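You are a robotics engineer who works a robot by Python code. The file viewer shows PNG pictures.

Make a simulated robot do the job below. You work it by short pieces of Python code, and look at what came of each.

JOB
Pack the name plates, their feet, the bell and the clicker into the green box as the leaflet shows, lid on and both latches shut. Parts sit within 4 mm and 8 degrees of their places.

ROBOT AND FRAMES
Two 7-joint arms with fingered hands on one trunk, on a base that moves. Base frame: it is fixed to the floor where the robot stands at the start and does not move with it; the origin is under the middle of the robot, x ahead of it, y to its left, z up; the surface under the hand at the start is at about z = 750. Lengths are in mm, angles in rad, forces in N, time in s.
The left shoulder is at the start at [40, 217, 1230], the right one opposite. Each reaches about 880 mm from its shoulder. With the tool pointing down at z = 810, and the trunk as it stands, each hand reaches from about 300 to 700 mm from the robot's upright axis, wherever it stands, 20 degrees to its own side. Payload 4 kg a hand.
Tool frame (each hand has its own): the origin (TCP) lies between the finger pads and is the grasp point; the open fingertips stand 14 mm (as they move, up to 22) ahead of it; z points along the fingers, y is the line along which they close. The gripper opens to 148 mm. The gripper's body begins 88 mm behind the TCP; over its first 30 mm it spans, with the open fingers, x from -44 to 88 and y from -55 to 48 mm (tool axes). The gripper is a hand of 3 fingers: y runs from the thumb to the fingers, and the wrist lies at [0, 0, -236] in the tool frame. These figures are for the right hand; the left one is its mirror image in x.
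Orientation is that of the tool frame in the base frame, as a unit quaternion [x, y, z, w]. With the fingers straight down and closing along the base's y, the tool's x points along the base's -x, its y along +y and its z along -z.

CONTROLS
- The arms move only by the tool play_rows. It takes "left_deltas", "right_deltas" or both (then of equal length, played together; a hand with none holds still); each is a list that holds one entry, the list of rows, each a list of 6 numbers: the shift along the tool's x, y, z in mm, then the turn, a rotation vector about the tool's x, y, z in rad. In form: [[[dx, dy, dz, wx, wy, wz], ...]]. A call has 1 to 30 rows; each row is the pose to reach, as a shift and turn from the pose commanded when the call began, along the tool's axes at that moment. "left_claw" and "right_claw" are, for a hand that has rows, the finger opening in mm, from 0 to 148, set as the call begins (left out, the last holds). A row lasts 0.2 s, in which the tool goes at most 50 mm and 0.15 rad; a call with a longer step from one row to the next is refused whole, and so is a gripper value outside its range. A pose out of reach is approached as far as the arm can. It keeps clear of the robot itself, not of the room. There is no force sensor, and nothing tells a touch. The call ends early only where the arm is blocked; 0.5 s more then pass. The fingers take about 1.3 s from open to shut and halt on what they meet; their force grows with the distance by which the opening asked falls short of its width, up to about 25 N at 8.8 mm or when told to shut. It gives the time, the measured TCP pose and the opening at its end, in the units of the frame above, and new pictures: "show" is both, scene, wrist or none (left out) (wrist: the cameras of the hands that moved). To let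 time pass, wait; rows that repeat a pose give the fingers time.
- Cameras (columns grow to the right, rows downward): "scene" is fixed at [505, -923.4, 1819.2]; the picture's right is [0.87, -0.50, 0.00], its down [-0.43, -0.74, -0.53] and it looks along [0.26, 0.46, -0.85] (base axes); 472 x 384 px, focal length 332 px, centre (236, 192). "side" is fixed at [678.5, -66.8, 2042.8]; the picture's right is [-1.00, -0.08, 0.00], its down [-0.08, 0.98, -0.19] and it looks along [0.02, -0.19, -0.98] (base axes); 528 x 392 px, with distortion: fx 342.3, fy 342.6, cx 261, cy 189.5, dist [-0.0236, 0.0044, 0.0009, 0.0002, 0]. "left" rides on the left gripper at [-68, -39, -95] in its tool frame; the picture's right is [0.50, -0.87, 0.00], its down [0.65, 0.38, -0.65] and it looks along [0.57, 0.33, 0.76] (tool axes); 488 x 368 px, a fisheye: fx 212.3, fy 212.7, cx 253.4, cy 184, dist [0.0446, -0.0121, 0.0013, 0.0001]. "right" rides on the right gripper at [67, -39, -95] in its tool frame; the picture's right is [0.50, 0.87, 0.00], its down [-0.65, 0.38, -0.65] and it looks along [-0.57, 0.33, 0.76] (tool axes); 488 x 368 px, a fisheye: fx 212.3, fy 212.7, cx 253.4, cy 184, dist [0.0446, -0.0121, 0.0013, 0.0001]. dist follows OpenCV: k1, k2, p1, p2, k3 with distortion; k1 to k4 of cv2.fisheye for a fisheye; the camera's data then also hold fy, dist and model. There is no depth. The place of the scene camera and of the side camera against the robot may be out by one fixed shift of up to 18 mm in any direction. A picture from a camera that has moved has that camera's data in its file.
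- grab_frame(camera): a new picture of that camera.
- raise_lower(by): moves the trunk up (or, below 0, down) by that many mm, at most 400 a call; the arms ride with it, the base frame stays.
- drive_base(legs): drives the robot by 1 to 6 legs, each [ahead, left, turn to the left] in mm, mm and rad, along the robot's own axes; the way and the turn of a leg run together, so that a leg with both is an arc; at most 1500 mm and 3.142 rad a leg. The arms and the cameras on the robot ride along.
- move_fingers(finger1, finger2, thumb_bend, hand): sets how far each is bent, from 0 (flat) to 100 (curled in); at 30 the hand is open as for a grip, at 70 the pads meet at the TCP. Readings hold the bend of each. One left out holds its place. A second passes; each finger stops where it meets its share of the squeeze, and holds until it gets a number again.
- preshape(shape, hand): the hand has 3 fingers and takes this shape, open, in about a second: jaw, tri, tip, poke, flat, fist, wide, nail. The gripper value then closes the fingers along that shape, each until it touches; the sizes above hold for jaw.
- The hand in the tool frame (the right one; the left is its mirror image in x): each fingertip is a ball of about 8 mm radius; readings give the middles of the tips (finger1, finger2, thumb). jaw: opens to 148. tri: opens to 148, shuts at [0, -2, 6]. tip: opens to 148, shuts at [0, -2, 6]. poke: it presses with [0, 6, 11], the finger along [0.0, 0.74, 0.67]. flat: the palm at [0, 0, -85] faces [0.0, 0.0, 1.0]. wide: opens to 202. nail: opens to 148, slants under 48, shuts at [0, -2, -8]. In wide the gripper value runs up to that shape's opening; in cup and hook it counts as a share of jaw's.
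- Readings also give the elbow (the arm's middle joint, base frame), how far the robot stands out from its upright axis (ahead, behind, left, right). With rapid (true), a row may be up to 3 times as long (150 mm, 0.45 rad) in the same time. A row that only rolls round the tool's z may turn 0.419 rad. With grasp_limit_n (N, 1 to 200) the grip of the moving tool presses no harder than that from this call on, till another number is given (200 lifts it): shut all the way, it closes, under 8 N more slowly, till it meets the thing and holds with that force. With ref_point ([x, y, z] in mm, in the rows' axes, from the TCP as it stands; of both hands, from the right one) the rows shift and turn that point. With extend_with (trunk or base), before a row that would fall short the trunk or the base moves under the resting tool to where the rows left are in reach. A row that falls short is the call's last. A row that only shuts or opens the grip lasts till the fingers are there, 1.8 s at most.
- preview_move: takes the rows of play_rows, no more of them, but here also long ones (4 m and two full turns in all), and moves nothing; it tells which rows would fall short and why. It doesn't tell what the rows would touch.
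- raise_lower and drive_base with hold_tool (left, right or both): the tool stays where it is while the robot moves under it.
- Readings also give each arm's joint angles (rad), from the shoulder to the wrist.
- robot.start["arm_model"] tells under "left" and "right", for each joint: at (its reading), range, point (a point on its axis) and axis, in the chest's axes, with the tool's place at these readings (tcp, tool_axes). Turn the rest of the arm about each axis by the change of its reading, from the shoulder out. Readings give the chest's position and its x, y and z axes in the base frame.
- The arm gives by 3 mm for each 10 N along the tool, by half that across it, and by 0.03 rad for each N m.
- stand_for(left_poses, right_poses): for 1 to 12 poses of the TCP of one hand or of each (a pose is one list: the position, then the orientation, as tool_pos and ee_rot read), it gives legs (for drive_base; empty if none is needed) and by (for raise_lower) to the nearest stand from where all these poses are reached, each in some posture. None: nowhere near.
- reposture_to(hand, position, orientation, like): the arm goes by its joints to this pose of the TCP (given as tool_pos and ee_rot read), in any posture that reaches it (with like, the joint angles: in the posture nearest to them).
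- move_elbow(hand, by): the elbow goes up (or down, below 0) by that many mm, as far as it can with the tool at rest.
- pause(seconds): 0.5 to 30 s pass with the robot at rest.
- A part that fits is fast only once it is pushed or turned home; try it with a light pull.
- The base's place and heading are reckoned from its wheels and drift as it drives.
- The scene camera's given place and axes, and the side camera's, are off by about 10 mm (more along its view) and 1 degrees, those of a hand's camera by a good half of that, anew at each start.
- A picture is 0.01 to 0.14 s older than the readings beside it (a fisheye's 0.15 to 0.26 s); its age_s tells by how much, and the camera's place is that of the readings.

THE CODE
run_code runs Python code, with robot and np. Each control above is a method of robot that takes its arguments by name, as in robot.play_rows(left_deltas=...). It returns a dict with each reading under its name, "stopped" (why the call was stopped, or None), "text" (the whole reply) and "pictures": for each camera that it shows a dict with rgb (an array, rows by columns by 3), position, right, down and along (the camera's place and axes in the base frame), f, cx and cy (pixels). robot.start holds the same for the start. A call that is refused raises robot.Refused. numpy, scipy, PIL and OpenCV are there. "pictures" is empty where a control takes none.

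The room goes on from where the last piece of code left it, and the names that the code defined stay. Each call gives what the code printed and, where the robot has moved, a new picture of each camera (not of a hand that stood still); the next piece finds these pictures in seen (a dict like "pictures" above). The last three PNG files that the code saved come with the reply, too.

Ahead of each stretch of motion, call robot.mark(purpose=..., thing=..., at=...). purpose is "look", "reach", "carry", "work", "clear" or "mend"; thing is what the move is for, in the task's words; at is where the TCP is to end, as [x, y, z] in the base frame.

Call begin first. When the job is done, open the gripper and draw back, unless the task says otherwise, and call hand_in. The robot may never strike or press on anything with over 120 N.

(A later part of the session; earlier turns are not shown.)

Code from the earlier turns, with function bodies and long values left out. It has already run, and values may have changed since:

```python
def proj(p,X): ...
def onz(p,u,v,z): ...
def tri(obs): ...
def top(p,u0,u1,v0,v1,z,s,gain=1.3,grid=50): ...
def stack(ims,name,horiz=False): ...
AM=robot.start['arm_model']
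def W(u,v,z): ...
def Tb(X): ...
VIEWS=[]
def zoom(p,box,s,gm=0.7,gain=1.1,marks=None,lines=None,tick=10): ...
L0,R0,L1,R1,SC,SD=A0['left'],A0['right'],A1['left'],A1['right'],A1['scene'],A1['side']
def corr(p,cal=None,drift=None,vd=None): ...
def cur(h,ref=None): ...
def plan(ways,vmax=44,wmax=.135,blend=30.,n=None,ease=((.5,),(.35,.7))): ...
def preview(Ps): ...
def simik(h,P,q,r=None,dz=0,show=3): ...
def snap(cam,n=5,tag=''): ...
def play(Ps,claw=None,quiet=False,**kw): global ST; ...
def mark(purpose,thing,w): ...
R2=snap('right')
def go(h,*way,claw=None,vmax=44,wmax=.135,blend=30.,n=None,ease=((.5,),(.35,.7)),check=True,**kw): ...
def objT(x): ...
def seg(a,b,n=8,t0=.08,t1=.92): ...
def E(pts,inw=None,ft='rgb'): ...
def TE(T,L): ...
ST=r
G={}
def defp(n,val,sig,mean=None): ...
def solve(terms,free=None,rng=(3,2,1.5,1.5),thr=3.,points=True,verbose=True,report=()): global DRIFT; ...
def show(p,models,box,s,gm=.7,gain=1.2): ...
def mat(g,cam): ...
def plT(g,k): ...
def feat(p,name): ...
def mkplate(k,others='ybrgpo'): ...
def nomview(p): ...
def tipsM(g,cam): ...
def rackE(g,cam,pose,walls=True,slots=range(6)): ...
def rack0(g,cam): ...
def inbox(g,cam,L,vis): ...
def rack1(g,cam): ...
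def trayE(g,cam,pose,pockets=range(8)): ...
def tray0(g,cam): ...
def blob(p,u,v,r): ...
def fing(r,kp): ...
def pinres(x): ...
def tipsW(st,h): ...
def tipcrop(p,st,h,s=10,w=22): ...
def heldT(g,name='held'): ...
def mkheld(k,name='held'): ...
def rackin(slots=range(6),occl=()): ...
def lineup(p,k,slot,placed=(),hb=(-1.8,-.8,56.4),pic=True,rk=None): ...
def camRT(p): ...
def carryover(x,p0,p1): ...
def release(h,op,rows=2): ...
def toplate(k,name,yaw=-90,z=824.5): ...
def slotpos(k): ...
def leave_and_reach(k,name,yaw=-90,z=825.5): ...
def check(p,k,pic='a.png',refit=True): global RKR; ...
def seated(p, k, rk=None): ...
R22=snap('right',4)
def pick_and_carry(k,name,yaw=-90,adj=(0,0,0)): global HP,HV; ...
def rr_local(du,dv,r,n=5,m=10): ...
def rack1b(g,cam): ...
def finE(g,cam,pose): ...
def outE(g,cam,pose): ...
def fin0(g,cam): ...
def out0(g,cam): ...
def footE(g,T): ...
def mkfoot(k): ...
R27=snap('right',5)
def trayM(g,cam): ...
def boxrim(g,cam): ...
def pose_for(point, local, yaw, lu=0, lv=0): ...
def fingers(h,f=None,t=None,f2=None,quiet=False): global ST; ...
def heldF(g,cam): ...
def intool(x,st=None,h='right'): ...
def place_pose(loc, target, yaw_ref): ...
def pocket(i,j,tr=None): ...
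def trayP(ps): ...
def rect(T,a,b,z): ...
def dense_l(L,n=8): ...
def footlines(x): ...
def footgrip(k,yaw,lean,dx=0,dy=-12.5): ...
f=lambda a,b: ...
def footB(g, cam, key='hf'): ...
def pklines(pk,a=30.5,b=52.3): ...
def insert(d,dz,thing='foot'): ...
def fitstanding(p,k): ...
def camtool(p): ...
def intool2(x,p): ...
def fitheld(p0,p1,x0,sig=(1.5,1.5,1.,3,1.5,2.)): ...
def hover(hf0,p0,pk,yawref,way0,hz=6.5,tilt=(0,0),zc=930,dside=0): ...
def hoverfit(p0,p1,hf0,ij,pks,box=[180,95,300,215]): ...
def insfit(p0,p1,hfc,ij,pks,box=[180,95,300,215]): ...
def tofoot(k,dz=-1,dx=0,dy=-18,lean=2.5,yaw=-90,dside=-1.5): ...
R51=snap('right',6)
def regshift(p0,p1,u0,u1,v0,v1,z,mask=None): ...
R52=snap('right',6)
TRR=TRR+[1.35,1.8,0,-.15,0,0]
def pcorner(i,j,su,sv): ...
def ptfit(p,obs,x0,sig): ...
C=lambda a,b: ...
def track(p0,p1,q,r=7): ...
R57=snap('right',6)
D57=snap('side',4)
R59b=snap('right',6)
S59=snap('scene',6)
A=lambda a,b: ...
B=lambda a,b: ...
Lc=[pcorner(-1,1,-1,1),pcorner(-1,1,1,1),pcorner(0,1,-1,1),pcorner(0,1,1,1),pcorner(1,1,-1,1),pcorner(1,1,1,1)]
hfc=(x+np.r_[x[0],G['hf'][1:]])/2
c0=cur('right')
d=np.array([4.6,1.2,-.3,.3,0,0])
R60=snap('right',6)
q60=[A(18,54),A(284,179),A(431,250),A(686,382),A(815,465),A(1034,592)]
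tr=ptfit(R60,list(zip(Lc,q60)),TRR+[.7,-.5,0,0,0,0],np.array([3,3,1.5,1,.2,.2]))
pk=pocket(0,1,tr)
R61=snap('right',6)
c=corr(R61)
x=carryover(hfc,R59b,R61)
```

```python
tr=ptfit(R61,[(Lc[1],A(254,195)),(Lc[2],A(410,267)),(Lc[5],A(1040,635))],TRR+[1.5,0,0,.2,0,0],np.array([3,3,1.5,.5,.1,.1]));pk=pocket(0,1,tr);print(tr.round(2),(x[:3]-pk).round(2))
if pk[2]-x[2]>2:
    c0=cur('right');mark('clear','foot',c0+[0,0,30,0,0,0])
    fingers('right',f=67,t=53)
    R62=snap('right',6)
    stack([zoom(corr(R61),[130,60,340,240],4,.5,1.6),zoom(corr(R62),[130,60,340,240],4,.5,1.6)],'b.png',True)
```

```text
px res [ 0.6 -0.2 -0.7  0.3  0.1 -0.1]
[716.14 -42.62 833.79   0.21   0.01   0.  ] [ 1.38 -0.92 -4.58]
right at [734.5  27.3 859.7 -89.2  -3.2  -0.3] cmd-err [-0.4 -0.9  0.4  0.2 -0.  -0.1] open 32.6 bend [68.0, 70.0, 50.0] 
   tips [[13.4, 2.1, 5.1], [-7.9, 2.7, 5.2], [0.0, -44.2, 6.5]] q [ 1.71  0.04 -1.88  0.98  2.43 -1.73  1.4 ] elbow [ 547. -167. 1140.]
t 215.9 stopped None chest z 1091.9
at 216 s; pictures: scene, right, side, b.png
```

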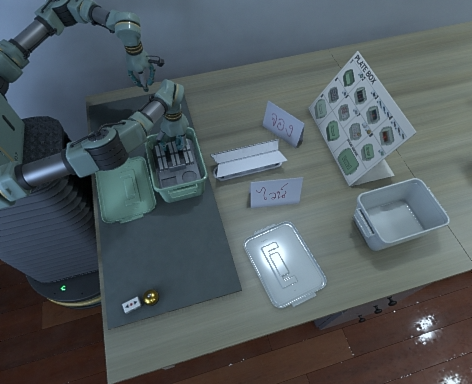

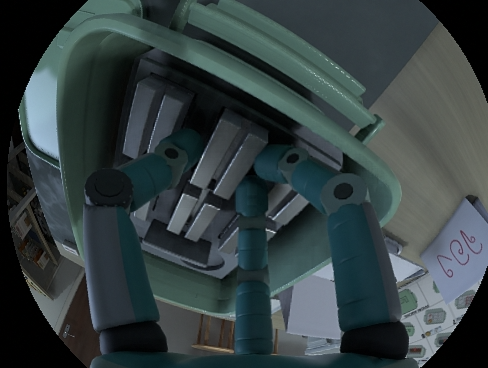

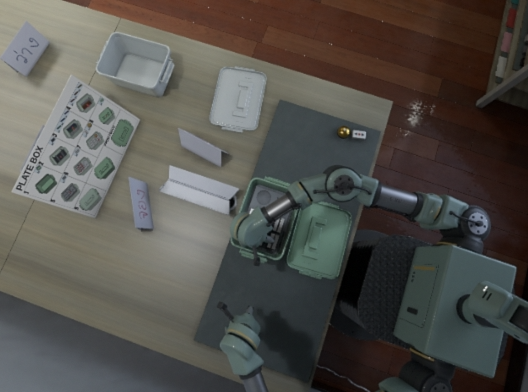

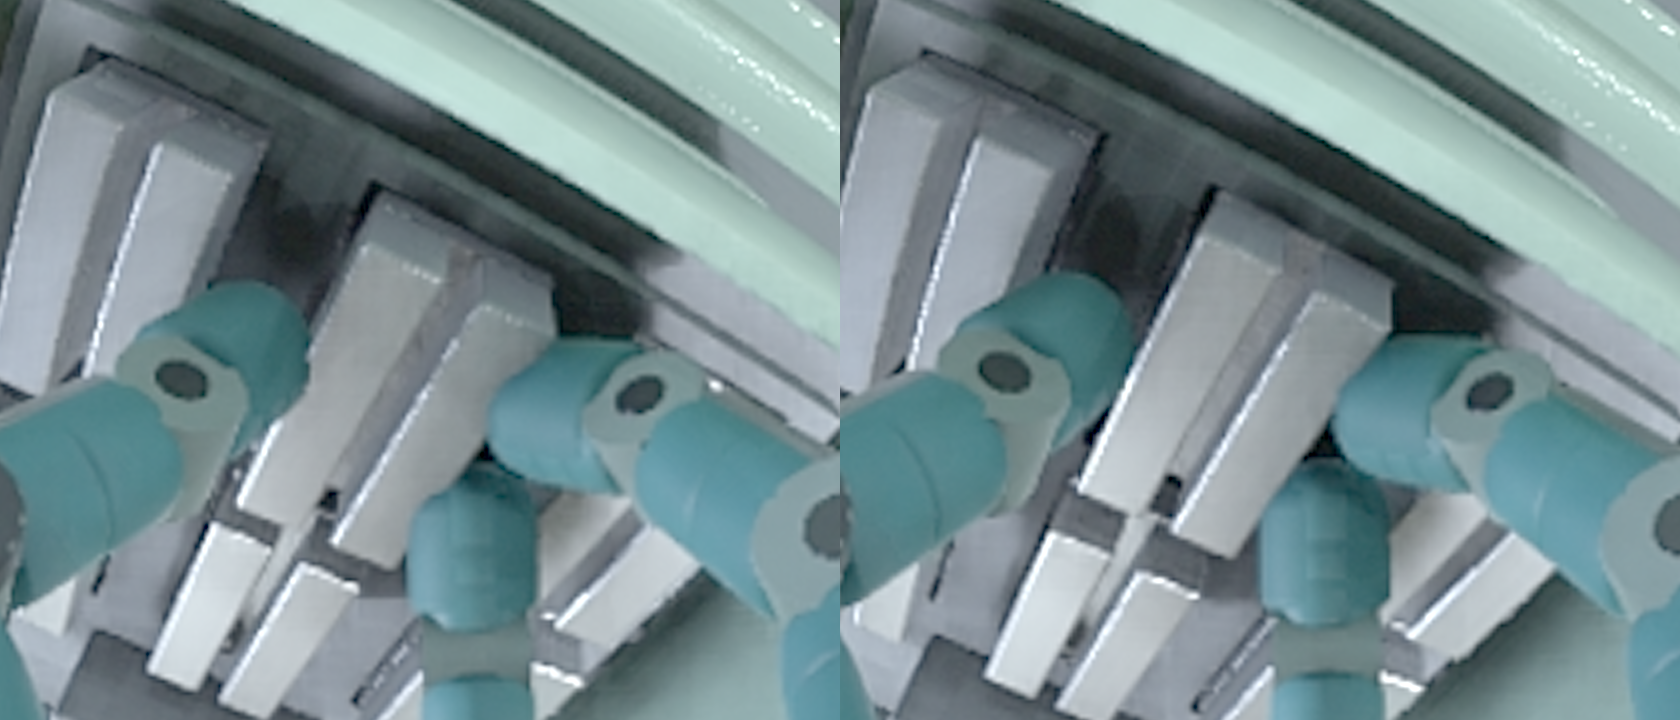

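```python
ims=[];names=[]
for v in VIEWS:
    if v['cam'] not in('right',): continue
    c=corr(v);X=W(512,-470,780);d=X-np.array(c['position'])
    if d@np.array(c['along'])<20: continue
    q=proj(c,X)
    if 20<q[0]<470 and 10<q[1]<358 and np.linalg.norm(d)<330: names.append((v['id'],q.round().tolist(),Tb(c['position']).round().tolist()))
print(names)
ims=[]
for p in (R51,R57,R2,R1,R22,R27):
    q=proj(corr(p),W(512,-470,780));ims.append(zoom(corr(p),[int(q[0]-60),int(q[1]-45),int(q[0]+60),int(q[1]+45)],5,.65,1.2));print(p['id'],int(q[0]-60),int(q[1]-45))
stack(ims[:3],'a.png',True);stack(ims[3:],'b.png',True)
stack([top(corr(p),440,580,-510,-430,782,5,1.0,grid=20) for p in (D57,S59,R2,R1)],'c.png',True)
```

```text
[(9, [180.0, 96.0], [381.0, -421.0, 1077.0]), (18, [179.0, 96.0], [381.0, -419.0, 1078.0]), (22, [178.0, 97.0], [381.0, -420.0, 1076.0]), (37, [87.0, 200.0], [609.0, -245.0, 920.0]), (38, [86.0, 201.0], [609.0, -245.0, 919.0]), (39, [99.0, 185.0], [608.0, -246.0, 949.0]), (43, [189.0, 239.0], [476.0, -254.0, 917.0]), (44, [190.0, 239.0], [474.0, -254.0, 918.0]), (50, [47.0, 177.0], [672.0, -250.0, 921.0]), (51, [46.0, 177.0], [672.0, -249.0, 921.0]), (56, [398.0, 31.0], [616.0, -394.0, 965.0]), (57, [433.0, 38.0], [616.0, -393.0, 920.0]), (78, [404.0, 23.0], [601.0, -393.0, 943.0]), (89, [465.0, 36.0], [612.0, -392.0, 875.0]), (90, [465.0, 36.0], [612.0, -392.0, 875.0]), (93, [462.0, 35.0], [611.0, -392.0, 877.0]), (115, [169.0, 271.0], [494.0, -248.0, 875.0]), (117, [169.0, 267.0], [495.0, -249.0, 879.0]), (122, [228.0, 283.0], [426.0, -253.0, 880.0]), (124, [228.0, 285.0], [426.0, -254.0, 878.0]), (125, [228.0, 285.0], [426.0, -254.0, 878.0])]
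115 108 226
122 168 238
9 120 51
1 136 33
56 338 -14
78 344 -22
at 216 s; pictures: a.png, b.png, c.png
```

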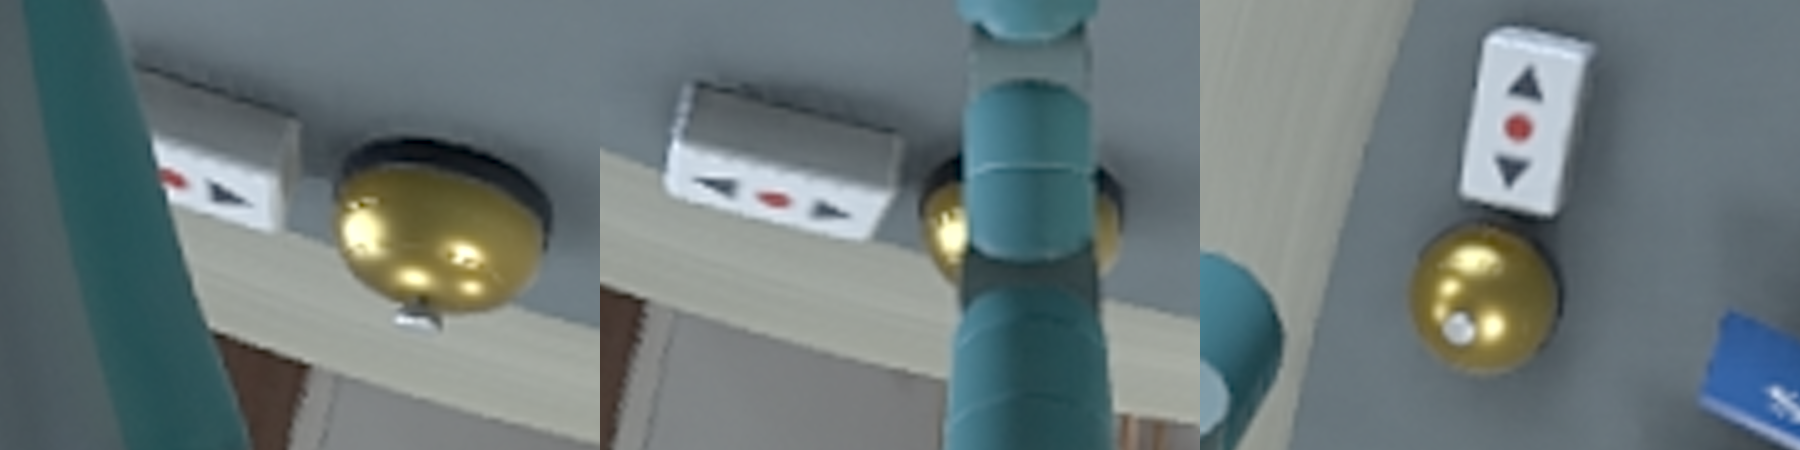

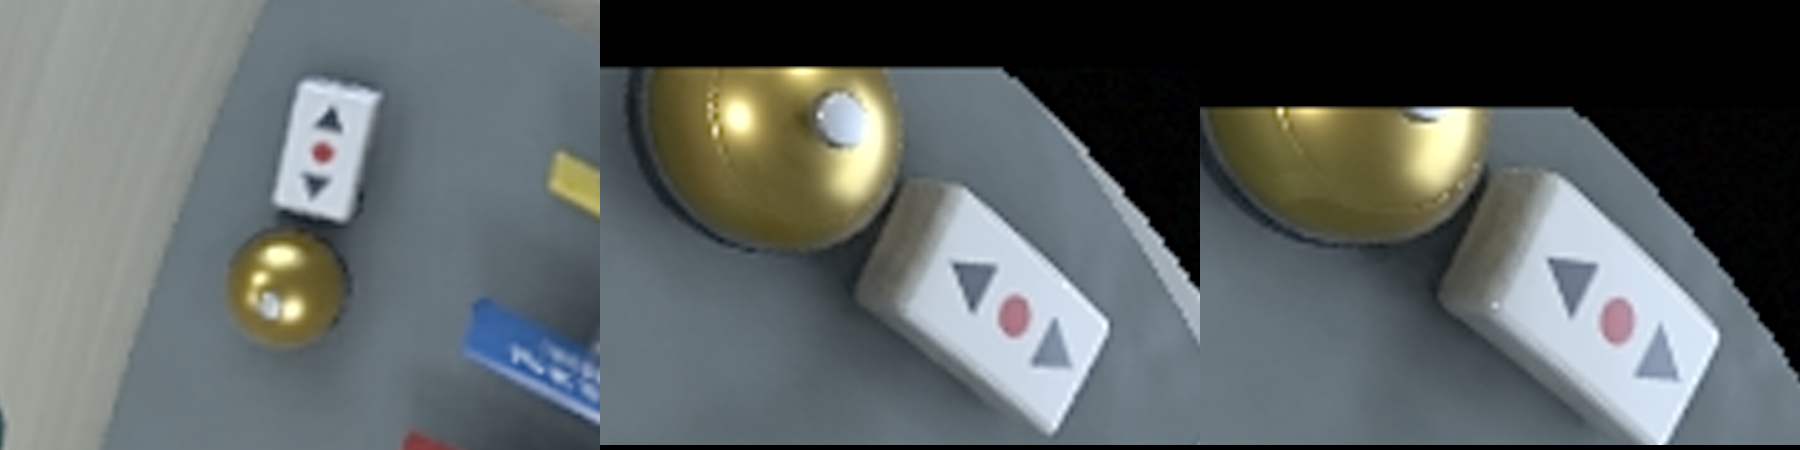

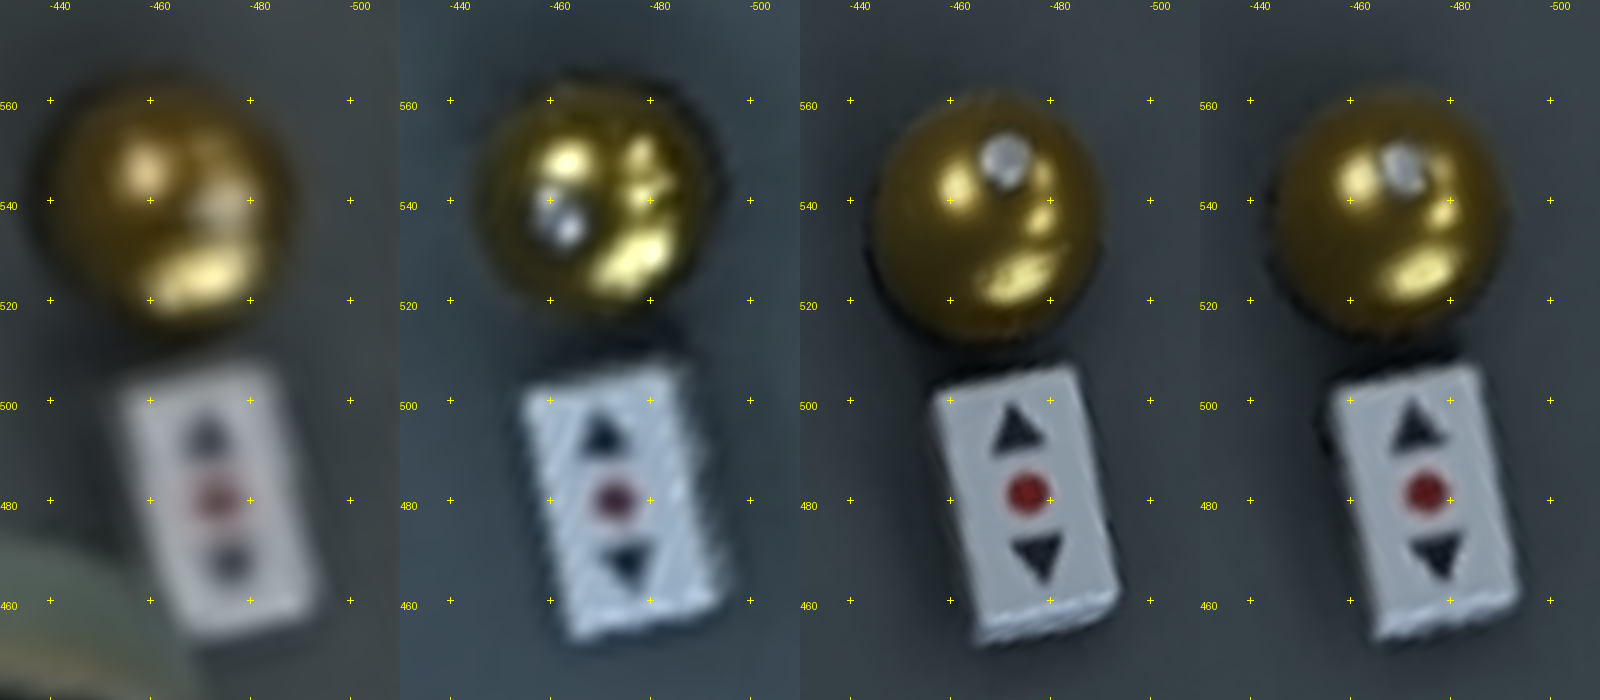

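```python
O={'R51':(R51,108,226,0),'R57':(R57,168,238,600),'R2':(R2,120,51,1200),'R1':(R1,136,33,0),'R22':(R22,338,-14,600),'R27':(R27,344,-22,1200)}
def ob(k,a,b): p,x,y,o=O[k];return (corr(p),x+(a-o)/5,y+b/5)
X,e=tri([ob('R51',173,181),ob('R57',775,200),ob('R2',1518,128),ob('R1',322,152),ob('R22',1014,316),ob('R27',1617,321)]);print('dot',Tb(X).round(1),e)
X,e=tri([ob('R51',420,320),ob('R2',1459,327),ob('R1',268,302),ob('R22',841,117)]);print('knob',Tb(X).round(1),e)
def rbox(T,h,r,cam,step=8):
    # silhouette of a box with rounded edges (radius r)
    c=T(np.zeros(3));R=(T(np.eye(3))-c).T;o=(np.array(cam['position'])-c)@R;L=[];Vs=[];h=np.array(h)-r
    for a in range(3):
        b,d=(a+1)%3,(a+2)%3
        for sb in(-1,1):
            for s2 in(-1,1):
                p0=np.zeros(3);p0[b]=sb*h[b];p0[d]=s2*h[d];p1=p0.copy();p0[a]=-h[a];p1[a]=h[a]
                w=o-(p0+p1)/2;n=np.cross(np.eye(3)[a],w);n/=np.linalg.norm(n)
                if n[b]*sb+n[d]*s2<0:n=-n
                vis=n[b]*sb>0 and n[d]*s2>0
                L.append((T(seg(p0,p1,step,.08,.92)+n*r),np.broadcast_to(-R@n,(step,3)),'lum'));Vs.append(np.full(step,vis))
    return L,np.concatenate(Vs)
def clickM(g,cam):
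    x=g['ck'];a,b,h,r=g['cdim'];T=objT([x[0],x[1],g['mat'][2]+h/2,x[2],0,0]);return rbox(T,(a/2,b/2,h/2),r,cam)
defp('ck',[482,-474.5,11.],[4,4,4]);defp('cdim',[50.3,28.5,20,2.],[1,1,3,.01])
vs=[R57,R2,R1,R22,R27]
for v in vs:
    if 'vd%d'%v['id'] not in G: defp('vd%d'%v['id'],np.zeros(6),[.8,.8,.8,.002,.002,.002])
solve([(v,clickM,['ck','cdim']) for v in vs],free=['ck','cdim']+['vd%d'%v['id'] for v in vs],points=False,rng=(4,3,2,1.2,1.2),thr=6)
ims=[]
for k in ('R57','R2','R22'):
    p,x,y,o=O[k];ims.append(show(p,[clickM],[x,y,x+120,y+90],5))
stack(ims,'a.png',True)
```

```text
dot [ 482.2 -475.9  779.9] [0.7, 0.9, 0.1, 0.4, 1.5, 1.1]
knob [ 540.7 -469.7  793.3] [0.9, 0.7, 0.6, 1.0]
res 122/clickM:48:0.21 9/clickM:48:0.21 1/clickM:48:0.22 56/clickM:44:0.12 78/clickM:44:0.08
ck [ 482.25 -477.23   11.35] +- [0.35 0.38 0.21]
cdim [50.27 26.86 17.18  2.  ] +- [0.13 0.13 0.18 0.01]
at 216 s; pictures: a.png
```

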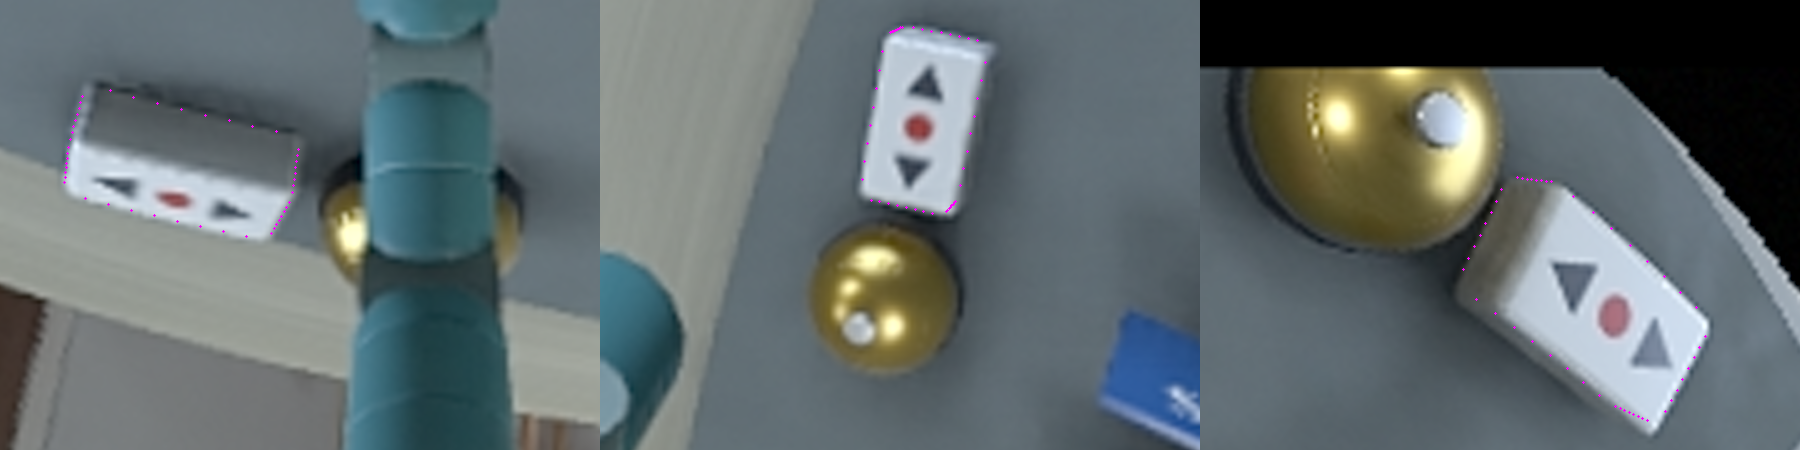

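```python
CK=np.array([482.2,-476.4,11.3])
w=pose_for((CK[0],CK[1],779.5-5.3),(2.5,-15,5.8),-180+CK[2]);print(w.round(1));c0=cur('right')
ways=[[c0[0]-4,c0[1]-6,918,*c0[3:]],[590,-280,918,-135,-1,0],[w[0],w[1],850,*w[3:]],w]
P=plan({'right':ways},blend=25)['right'];q=simik('right',P,ST['right_joint angles'],show=4);preview({'right':P})
print(np.array(AM['right']['range']).T)
P2=np.array([np.r_[w[:2],840,w[3:]],[580,-330,900,-175,0,0],[650,-190,930,-180,0,0],[674,-127,930,-180,0,0],[674,-127,862,-180,0,0]]);simik('right',P2,q,show=1);
```

```text
[ 482.7 -491.6  780.  -168.7    0.     0. ]
0 [733.  26. 880. -89.  -3.  -0.] [ 1.74  0.05 -1.87  0.97  2.47 -1.77  1.4 ] elbow [ 547. -166. 1146.] err 0.0
4 [ 673. -102.  918. -108.   -2.   -0.] [ 1.94  0.45 -1.97  1.54  2.44 -1.65  1.78] elbow [ 506. -313. 1204.] err 0.0
8 [ 602. -255.  918. -131.   -1.   -0.] [ 2.11  0.88 -2.14  1.88  2.35 -1.62  2.06] elbow [ 407. -443. 1209.] err 0.0
12 [ 529. -401.  879. -154.   -0.    0.] [ 2.24  1.32 -2.3   1.96  2.23 -1.74  2.23] elbow [ 282. -525. 1148.] err 0.0
16 [ 483. -492.  795. -169.    0.    0.] [ 2.17  1.56 -2.39  1.86  2.   -1.62  2.15] elbow [ 214. -541. 1090.] err 0.0
17 [ 483. -492.  780. -169.    0.    0.] [ 2.13  1.54 -2.4   1.85  1.97 -1.55  2.13] elbow [ 218. -541. 1091.] err 0.0
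every row is in reach
right fingertips at the last pose, as now bent (base frame): [[362.0, -596.0, 775.0], [341.0, -596.0, 775.0], [352.0, -550.0, 774.0]]
[[-1.15192 -0.40143 -2.56563  0.03491 -2.86234 -2.86234 -3.00197]
 [ 2.96706  2.56563  2.56563  2.51327  2.86234  2.86234  3.00197]]
0 [ 483. -492.  840. -169.    0.    0.] [ 2.3   1.58 -2.35  1.87  2.13 -1.84  2.24] elbow [ 208. -542. 1090.] err 0.0
1 [ 580. -330.  900. -175.    0.    0.] [ 2.23  1.04 -2.34  1.91  2.28 -1.55  2.64] elbow [ 355. -482. 1202.] err 0.0
2 [ 650. -190.  930. -180.    0.    0.] [ 2.16  0.61 -2.26  1.71  2.44 -1.44  2.82] elbow [ 453. -369. 1251.] err 0.0
3 [ 674. -127.  930. -180.    0.    0.] [ 2.11  0.44 -2.23  1.59  2.49 -1.42  2.85] elbow [ 484. -313. 1253.] err 0.0
4 [ 674. -127.  862. -180.    0.    0.] [ 2.    0.44 -2.26  1.61  2.34 -1.28  2.86] elbow [ 501. -312. 1216.] err 0.0
at 216 s; pictures: scene, side
```

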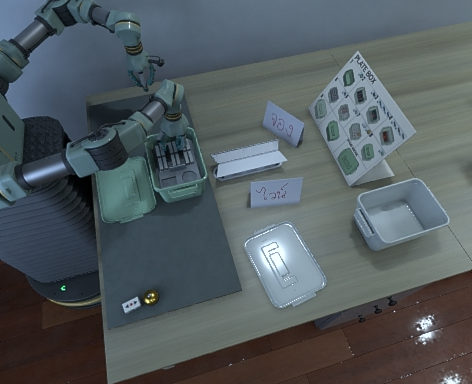

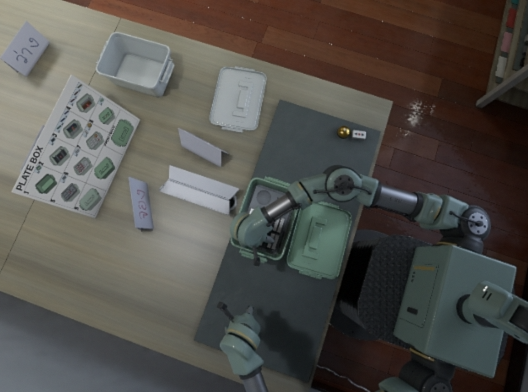

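```python
Pall=np.r_[P[::2],[P[-1]],np.array([np.r_[w[:2],840,w[3:]],[580,-330,900,-175,0,0],[620,-250,930,-178,0,0],[650,-190,930,-181,0,0],[674,-127,930,-182,0,0],[674,-127,900,-182,0,0],[674,-127,855,-182,0,0]])]
r=preview({'right':Pall});assert 'every row is in reach' in r['text']
mark('reach','clicker',w)
play({'right':np.array([c0+[0,0,22,0,0,0]])},quiet=True)
go('right',*ways,claw=68,blend=25,ease=((.7,),(.3,.65)))
R63=snap('right',6)
def heldC(g,cam):
    a,b,h,r=g['cdim'];T0=objT(g['hc']);return rbox(lambda L:T0(np.asarray(L,float)+[0,0,h/2]),(a/2,b/2,h/2),r,cam)
G['cdim']=np.array([50.3,28,18,2.]);defp('hc',[CK[0],CK[1],G['mat'][2],CK[2],0,0],[3,3,1.5,3,.1,.1])
stack([zoom(corr(R63),[150,75,330,235],5,.6,1.1),show(R63,[heldC],[150,75,330,235],5,.6,1.1)],'a.png',True)
D63=snap('side',4);stack([top(corr(p),600,830,-200,110,856,3,1.2,grid=50) for p in (D57,D63)],'b.png',True)
zoom(corr(R63),[0,0,488,368],2.5).save('c.png')
```

```text
every row is in reach
right fingertips at the last pose, as now bent (base frame): [[635.0, -292.0, 850.0], [615.0, -287.0, 850.0], [636.0, -244.0, 849.0]]
right at [ 483.3 -493.2  779.  -168.7   -0.1    0.2] cmd-err [ 0.6 -1.6 -1.  -0.  -0.1  0.2] open 68.1 bend [52.0, 52.0, 52.0] 
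   tips [[35.7, 21.4, 5.7], [-36.0, 21.3, 5.7], [-0.1, -42.5, 6.5]] q [ 1.98  1.55 -2.23  1.86  1.98 -1.59  2.14] elbow [ 216. -544. 1084.]
t 221.5 stopped None chest z 1088.2
at 222 s; pictures: scene, right, side, a.png, b.png, c.png
```

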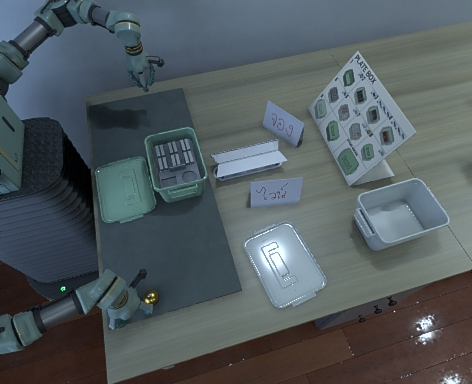

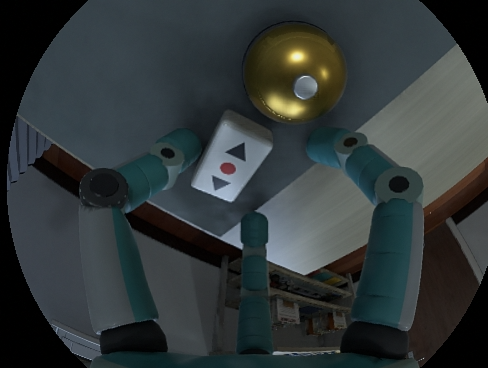

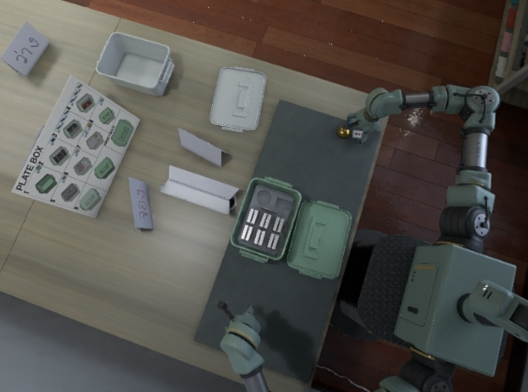

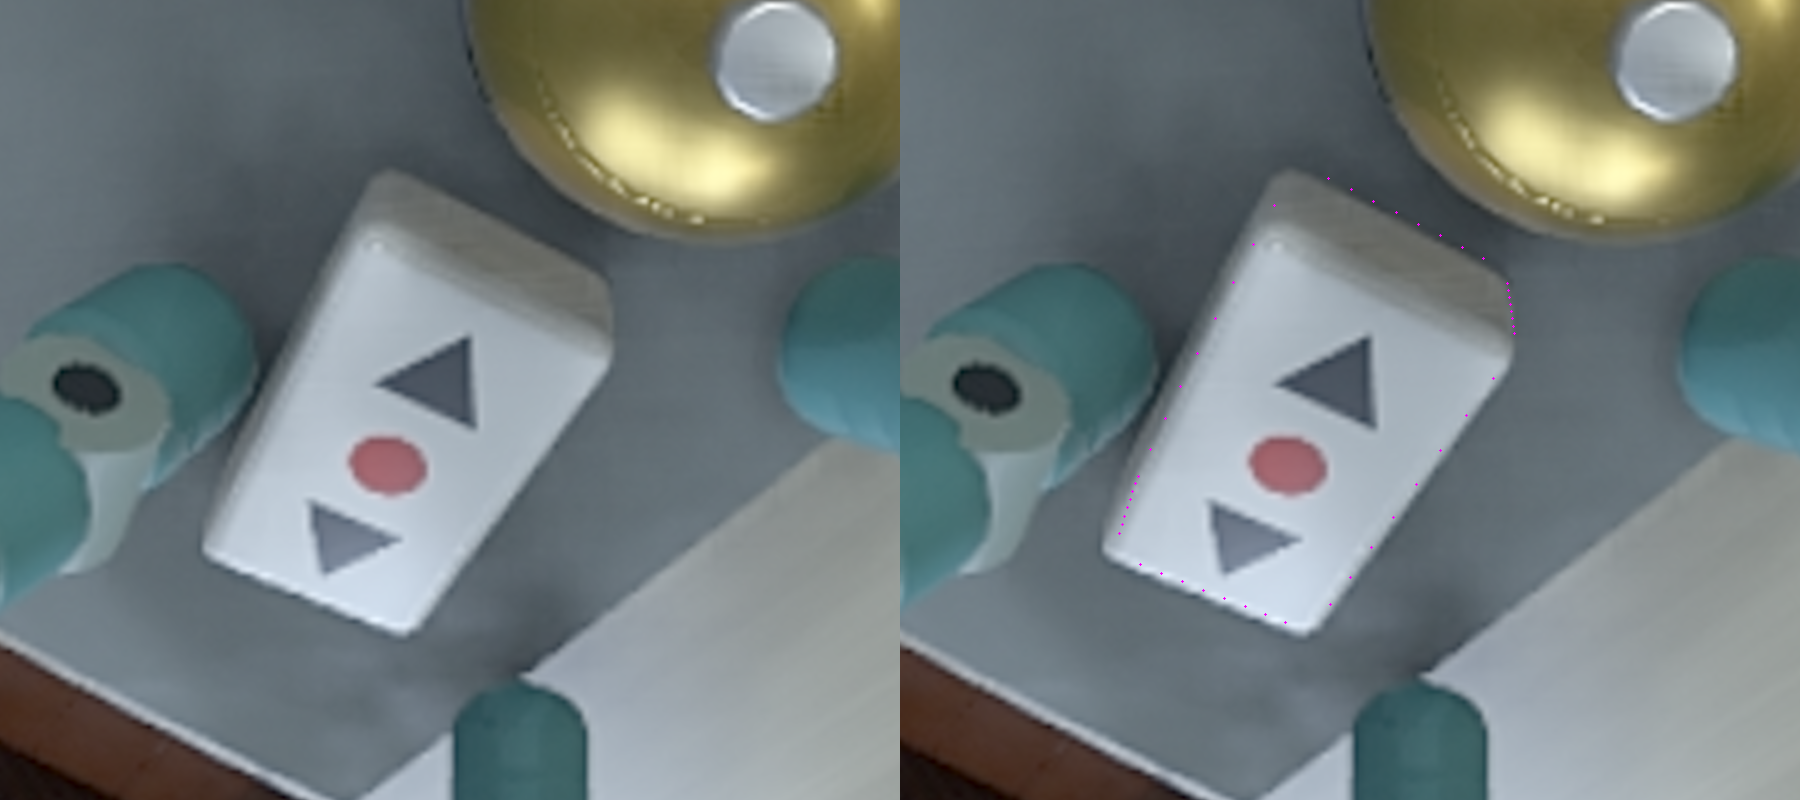

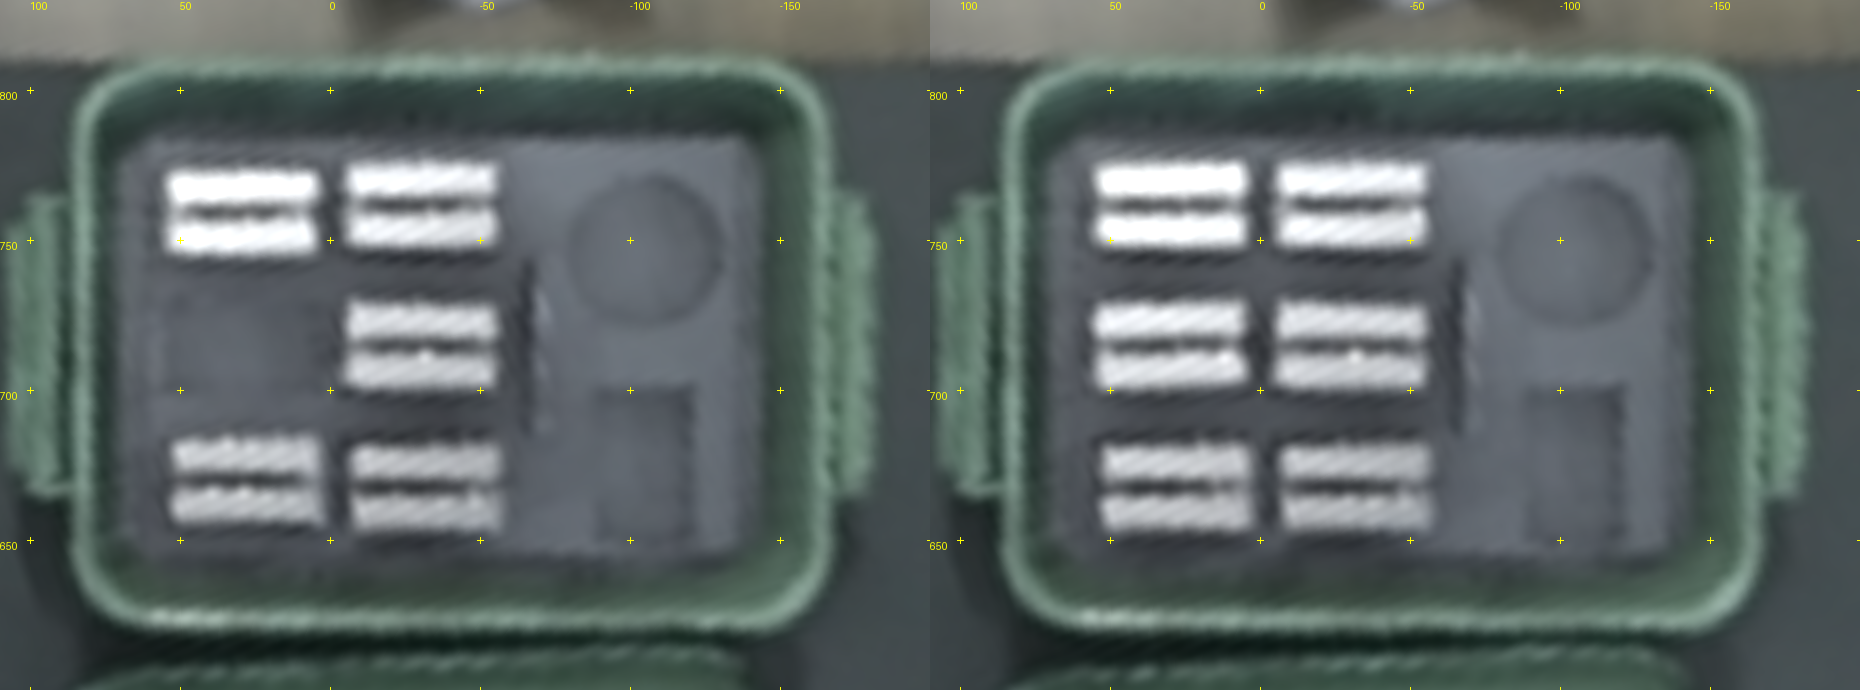

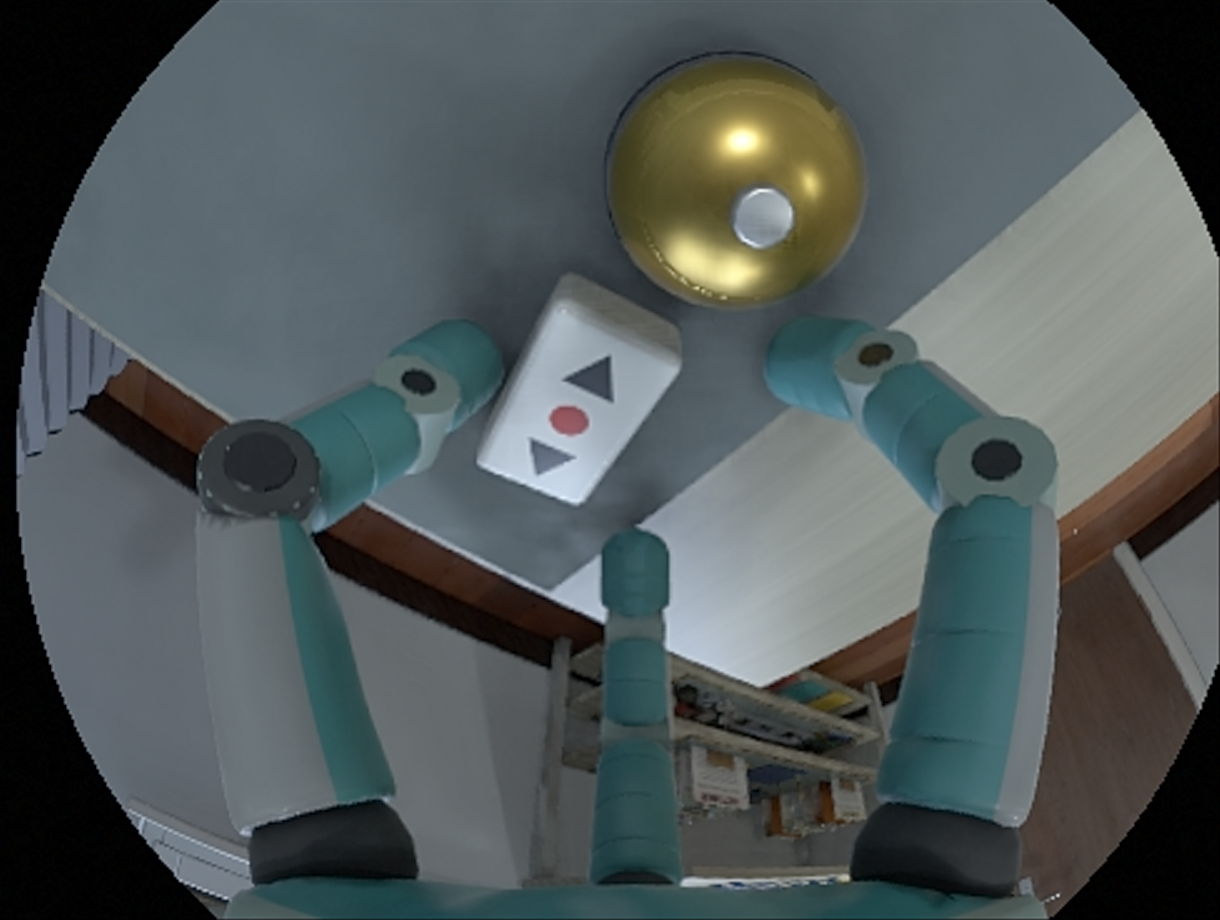

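```python
def heldC(g,cam):
    a,b,h,r=g['cdim'];T0=objT(g['hc']);L,v=rbox(lambda L:T0(np.asarray(L,float)+[0,0,h/2]),(a/2,b/2,h/2),r,cam);return [(p,i,'rgb') for p,i,f in L],v
defp('cdim',[50.3,28.3,18,2.3],[.5,.5,1,.01]);defp('hc',[CK[0],CK[1]+1,G['mat'][2],CK[2],0,0],[3,3,.7,3,.1,.1])
solve([(R63,heldC,['hc','cdim'])],free=['hc','cdim'],points=False,rng=(3,2,1.5,1.2,1.2),thr=3)
xc0=G['hc'].copy();print(intool2(xc0,R63)[0])
c=corr(R63);A=lambda a,b:(150+a/5,75+b/5)
sym=[A(471,333),A(373,384),A(477,431),A(388,465),A(308,499),A(403,539),A(324,576)]
T=objT(xc0);Rl=(T(np.eye(3))-T(np.zeros(3))).T
for h in (17,18,19): print(h,[((onz(c,*q,xc0[2]+h)-T(np.zeros(3)))@Rl)[:2].round(1).tolist() for q in sym])
show(R63,[heldC],[170,90,300,220],7,.6,1.1).save('a.png')
stack([zoom(c,[230,10,360,140],7,.6,1.6),zoom(corr(R52),[160,240,235,300],12,.6,1.6)],'b.png',True)
```

```text
res 133/heldC:46:0.10
hc [ 481.62 -476.55  761.8    10.97   -0.01   -0.01] +- [0.33 0.19 0.6  0.21 0.1  0.1 ]
cdim [50.51 28.69 18.12  2.3 ] +- [0.33 0.18 0.36 0.01]
[ -0.05689481 -15.99963137  17.9111974 ]
17 [[18.8, 0.4], [8.1, 6.6], [8.3, -6.1], [-0.9, 0.4], [-10.0, 6.5], [-9.9, -5.9], [-20.4, 0.1]]
18 [[19.3, 0.6], [8.7, 6.7], [8.9, -5.8], [-0.1, 0.7], [-9.2, 6.7], [-9.1, -5.6], [-19.5, 0.3]]
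19 [[19.8, 0.9], [9.4, 6.9], [9.5, -5.5], [0.6, 0.9], [-8.4, 6.9], [-8.3, -5.3], [-18.5, 0.5]]
at 222 s; pictures: a.png, b.png
```

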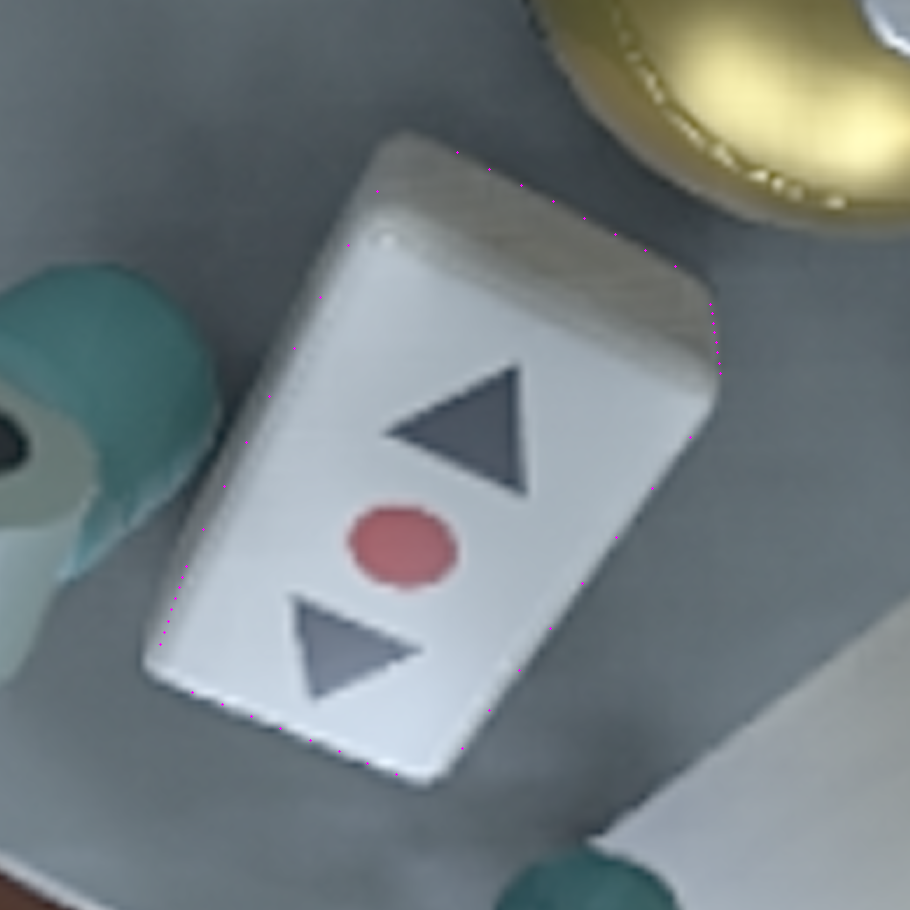

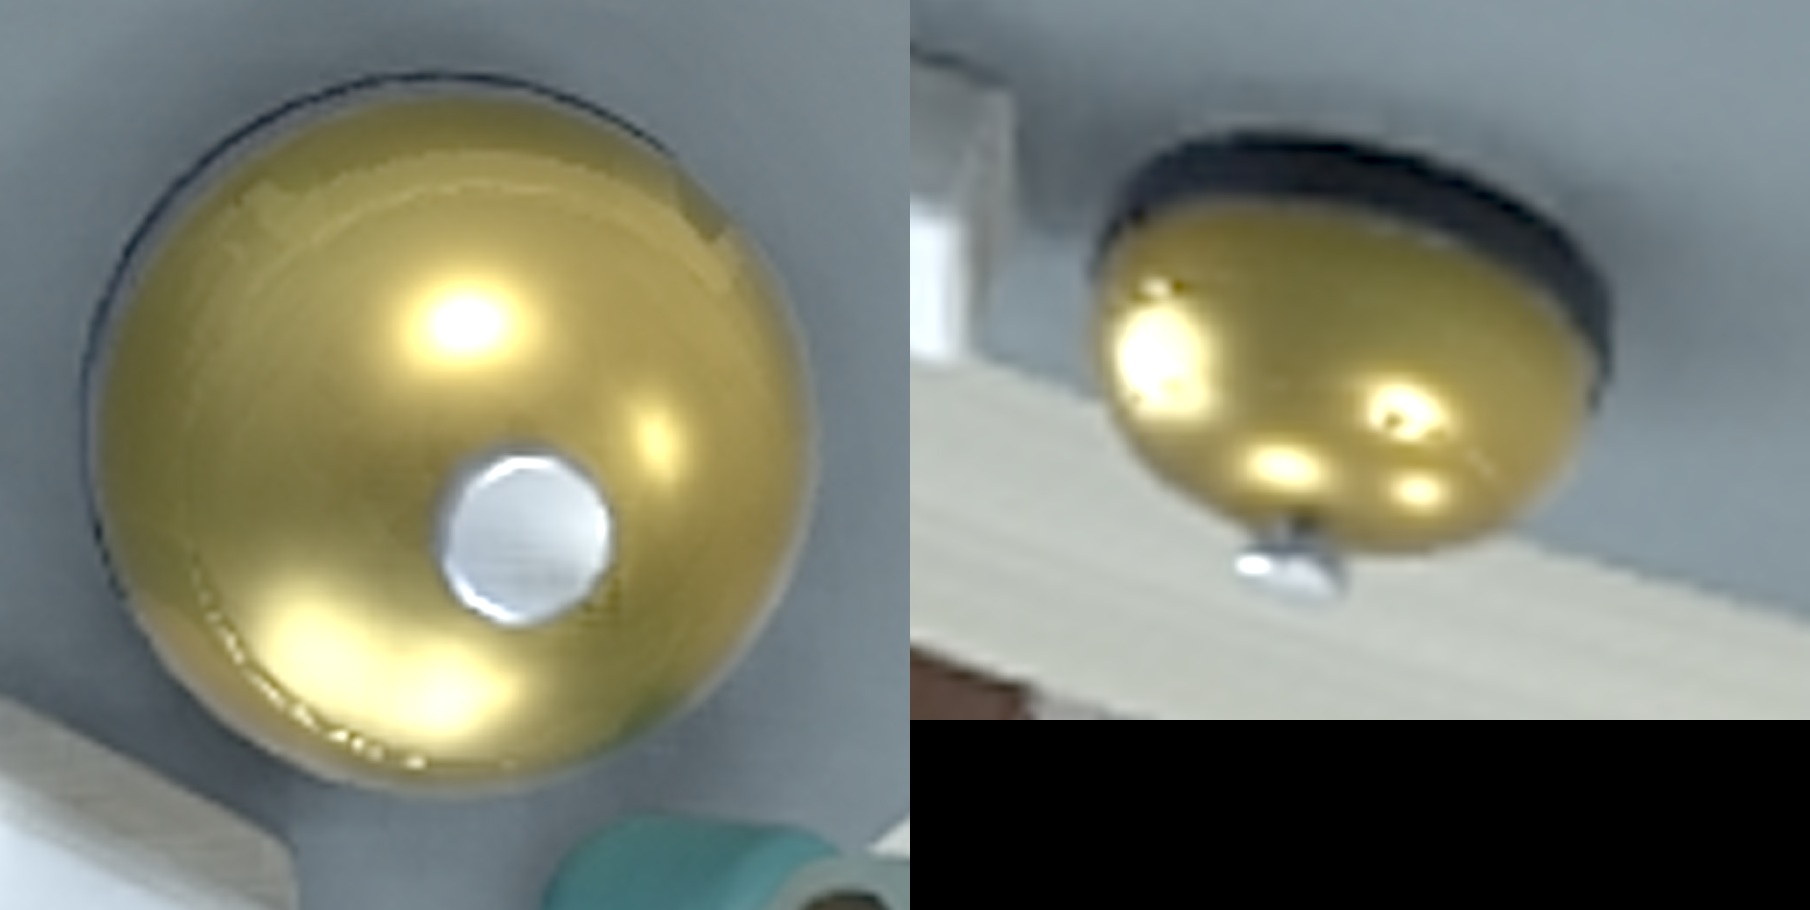

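```python
SYM=np.array([[19.4,0,18],[9,6.2,18],[9,-6.2,18],[0,0,18],[-9,6.2,18],[-9,-6.2,18],[-19.4,0,18]])
def symM(g,cam):
    T=objT(g['hc']);L=[]
    for tr_ in (SYM[:3],SYM[4:]):
        m=tr_.mean(0)
        for i in range(3):
            a,b=tr_[i],tr_[(i+1)%3];n=m-(a+b)/2;L.append(E(seg(a,b,6,.2,.8),n/np.linalg.norm(n),'dark'))
    return TE(T,L),np.ones(36,bool)
defp('hc',xc0,[2,2,.3,2,.1,.1]);solve([(R63,symM,['hc'])],free=['hc'],points=False,rng=(2,1.5,1.2),thr=5);xc1=G['hc'].copy()
fingers('right',f=69,t=57)
robot.grab_frame(camera='right');R64=snap('right',6)
def fitclick(p,x,sig=(2,2,1.5,3,2,2)):
    defp('hc',x,sig);solve([(p,symM,['hc'])],free=['hc'],points=False,rng=(4,3,2,1.2),thr=5);solve([(p,symM,['hc']),(p,heldC,['hc'])],free=['hc'],points=False,rng=(2,1.5,1.2),thr=4);return G['hc'].copy()
xc=fitclick(R64,carryover(xc1,R63,R64));print(intool2(xc,R64)[0])
stack([zoom(corr(R64),[170,90,300,220],6,.6,1.1),show(R64,[heldC,symM],[170,90,300,220],6,.6,1.1)],'a.png',True)
```

```text
res 133/symM:36:0.12
hc [ 481.25 -475.97  761.76   11.09   -0.01   -0.  ] +- [0.17 0.11 0.24 0.23 0.1  0.1 ]
right at [ 483.3 -493.   779.3 -168.7   -0.1    0.2] cmd-err [ 0.6 -1.4 -0.7 -0.  -0.1  0.2] open 27.6 bend [70.0, 70.0, 55.0] 
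   tips [[5.8, 4.0, 5.2], [-6.4, 5.8, 6.1], [0.5, -36.5, 7.4]] q [ 1.98  1.55 -2.23  1.86  1.98 -1.59  2.14] elbow [ 216. -544. 1084.]
t 222.9 stopped None chest z 1088.3
res 135/symM:35:0.08
hc [ 481.39 -478.27  761.64   12.23    0.6     0.86] +- [0.82 0.56 0.87 0.35 1.26 0.96]
res 135/symM:35:0.11 135/heldC:34:0.22
hc [ 482.9  -478.68  762.92   12.5    -2.08   -1.38] +- [0.16 0.13 0.2  0.17 0.38 0.29]
[  0.68666795 -13.45484702  17.18322829]
at 223 s; pictures: scene, right, side, a.png
```

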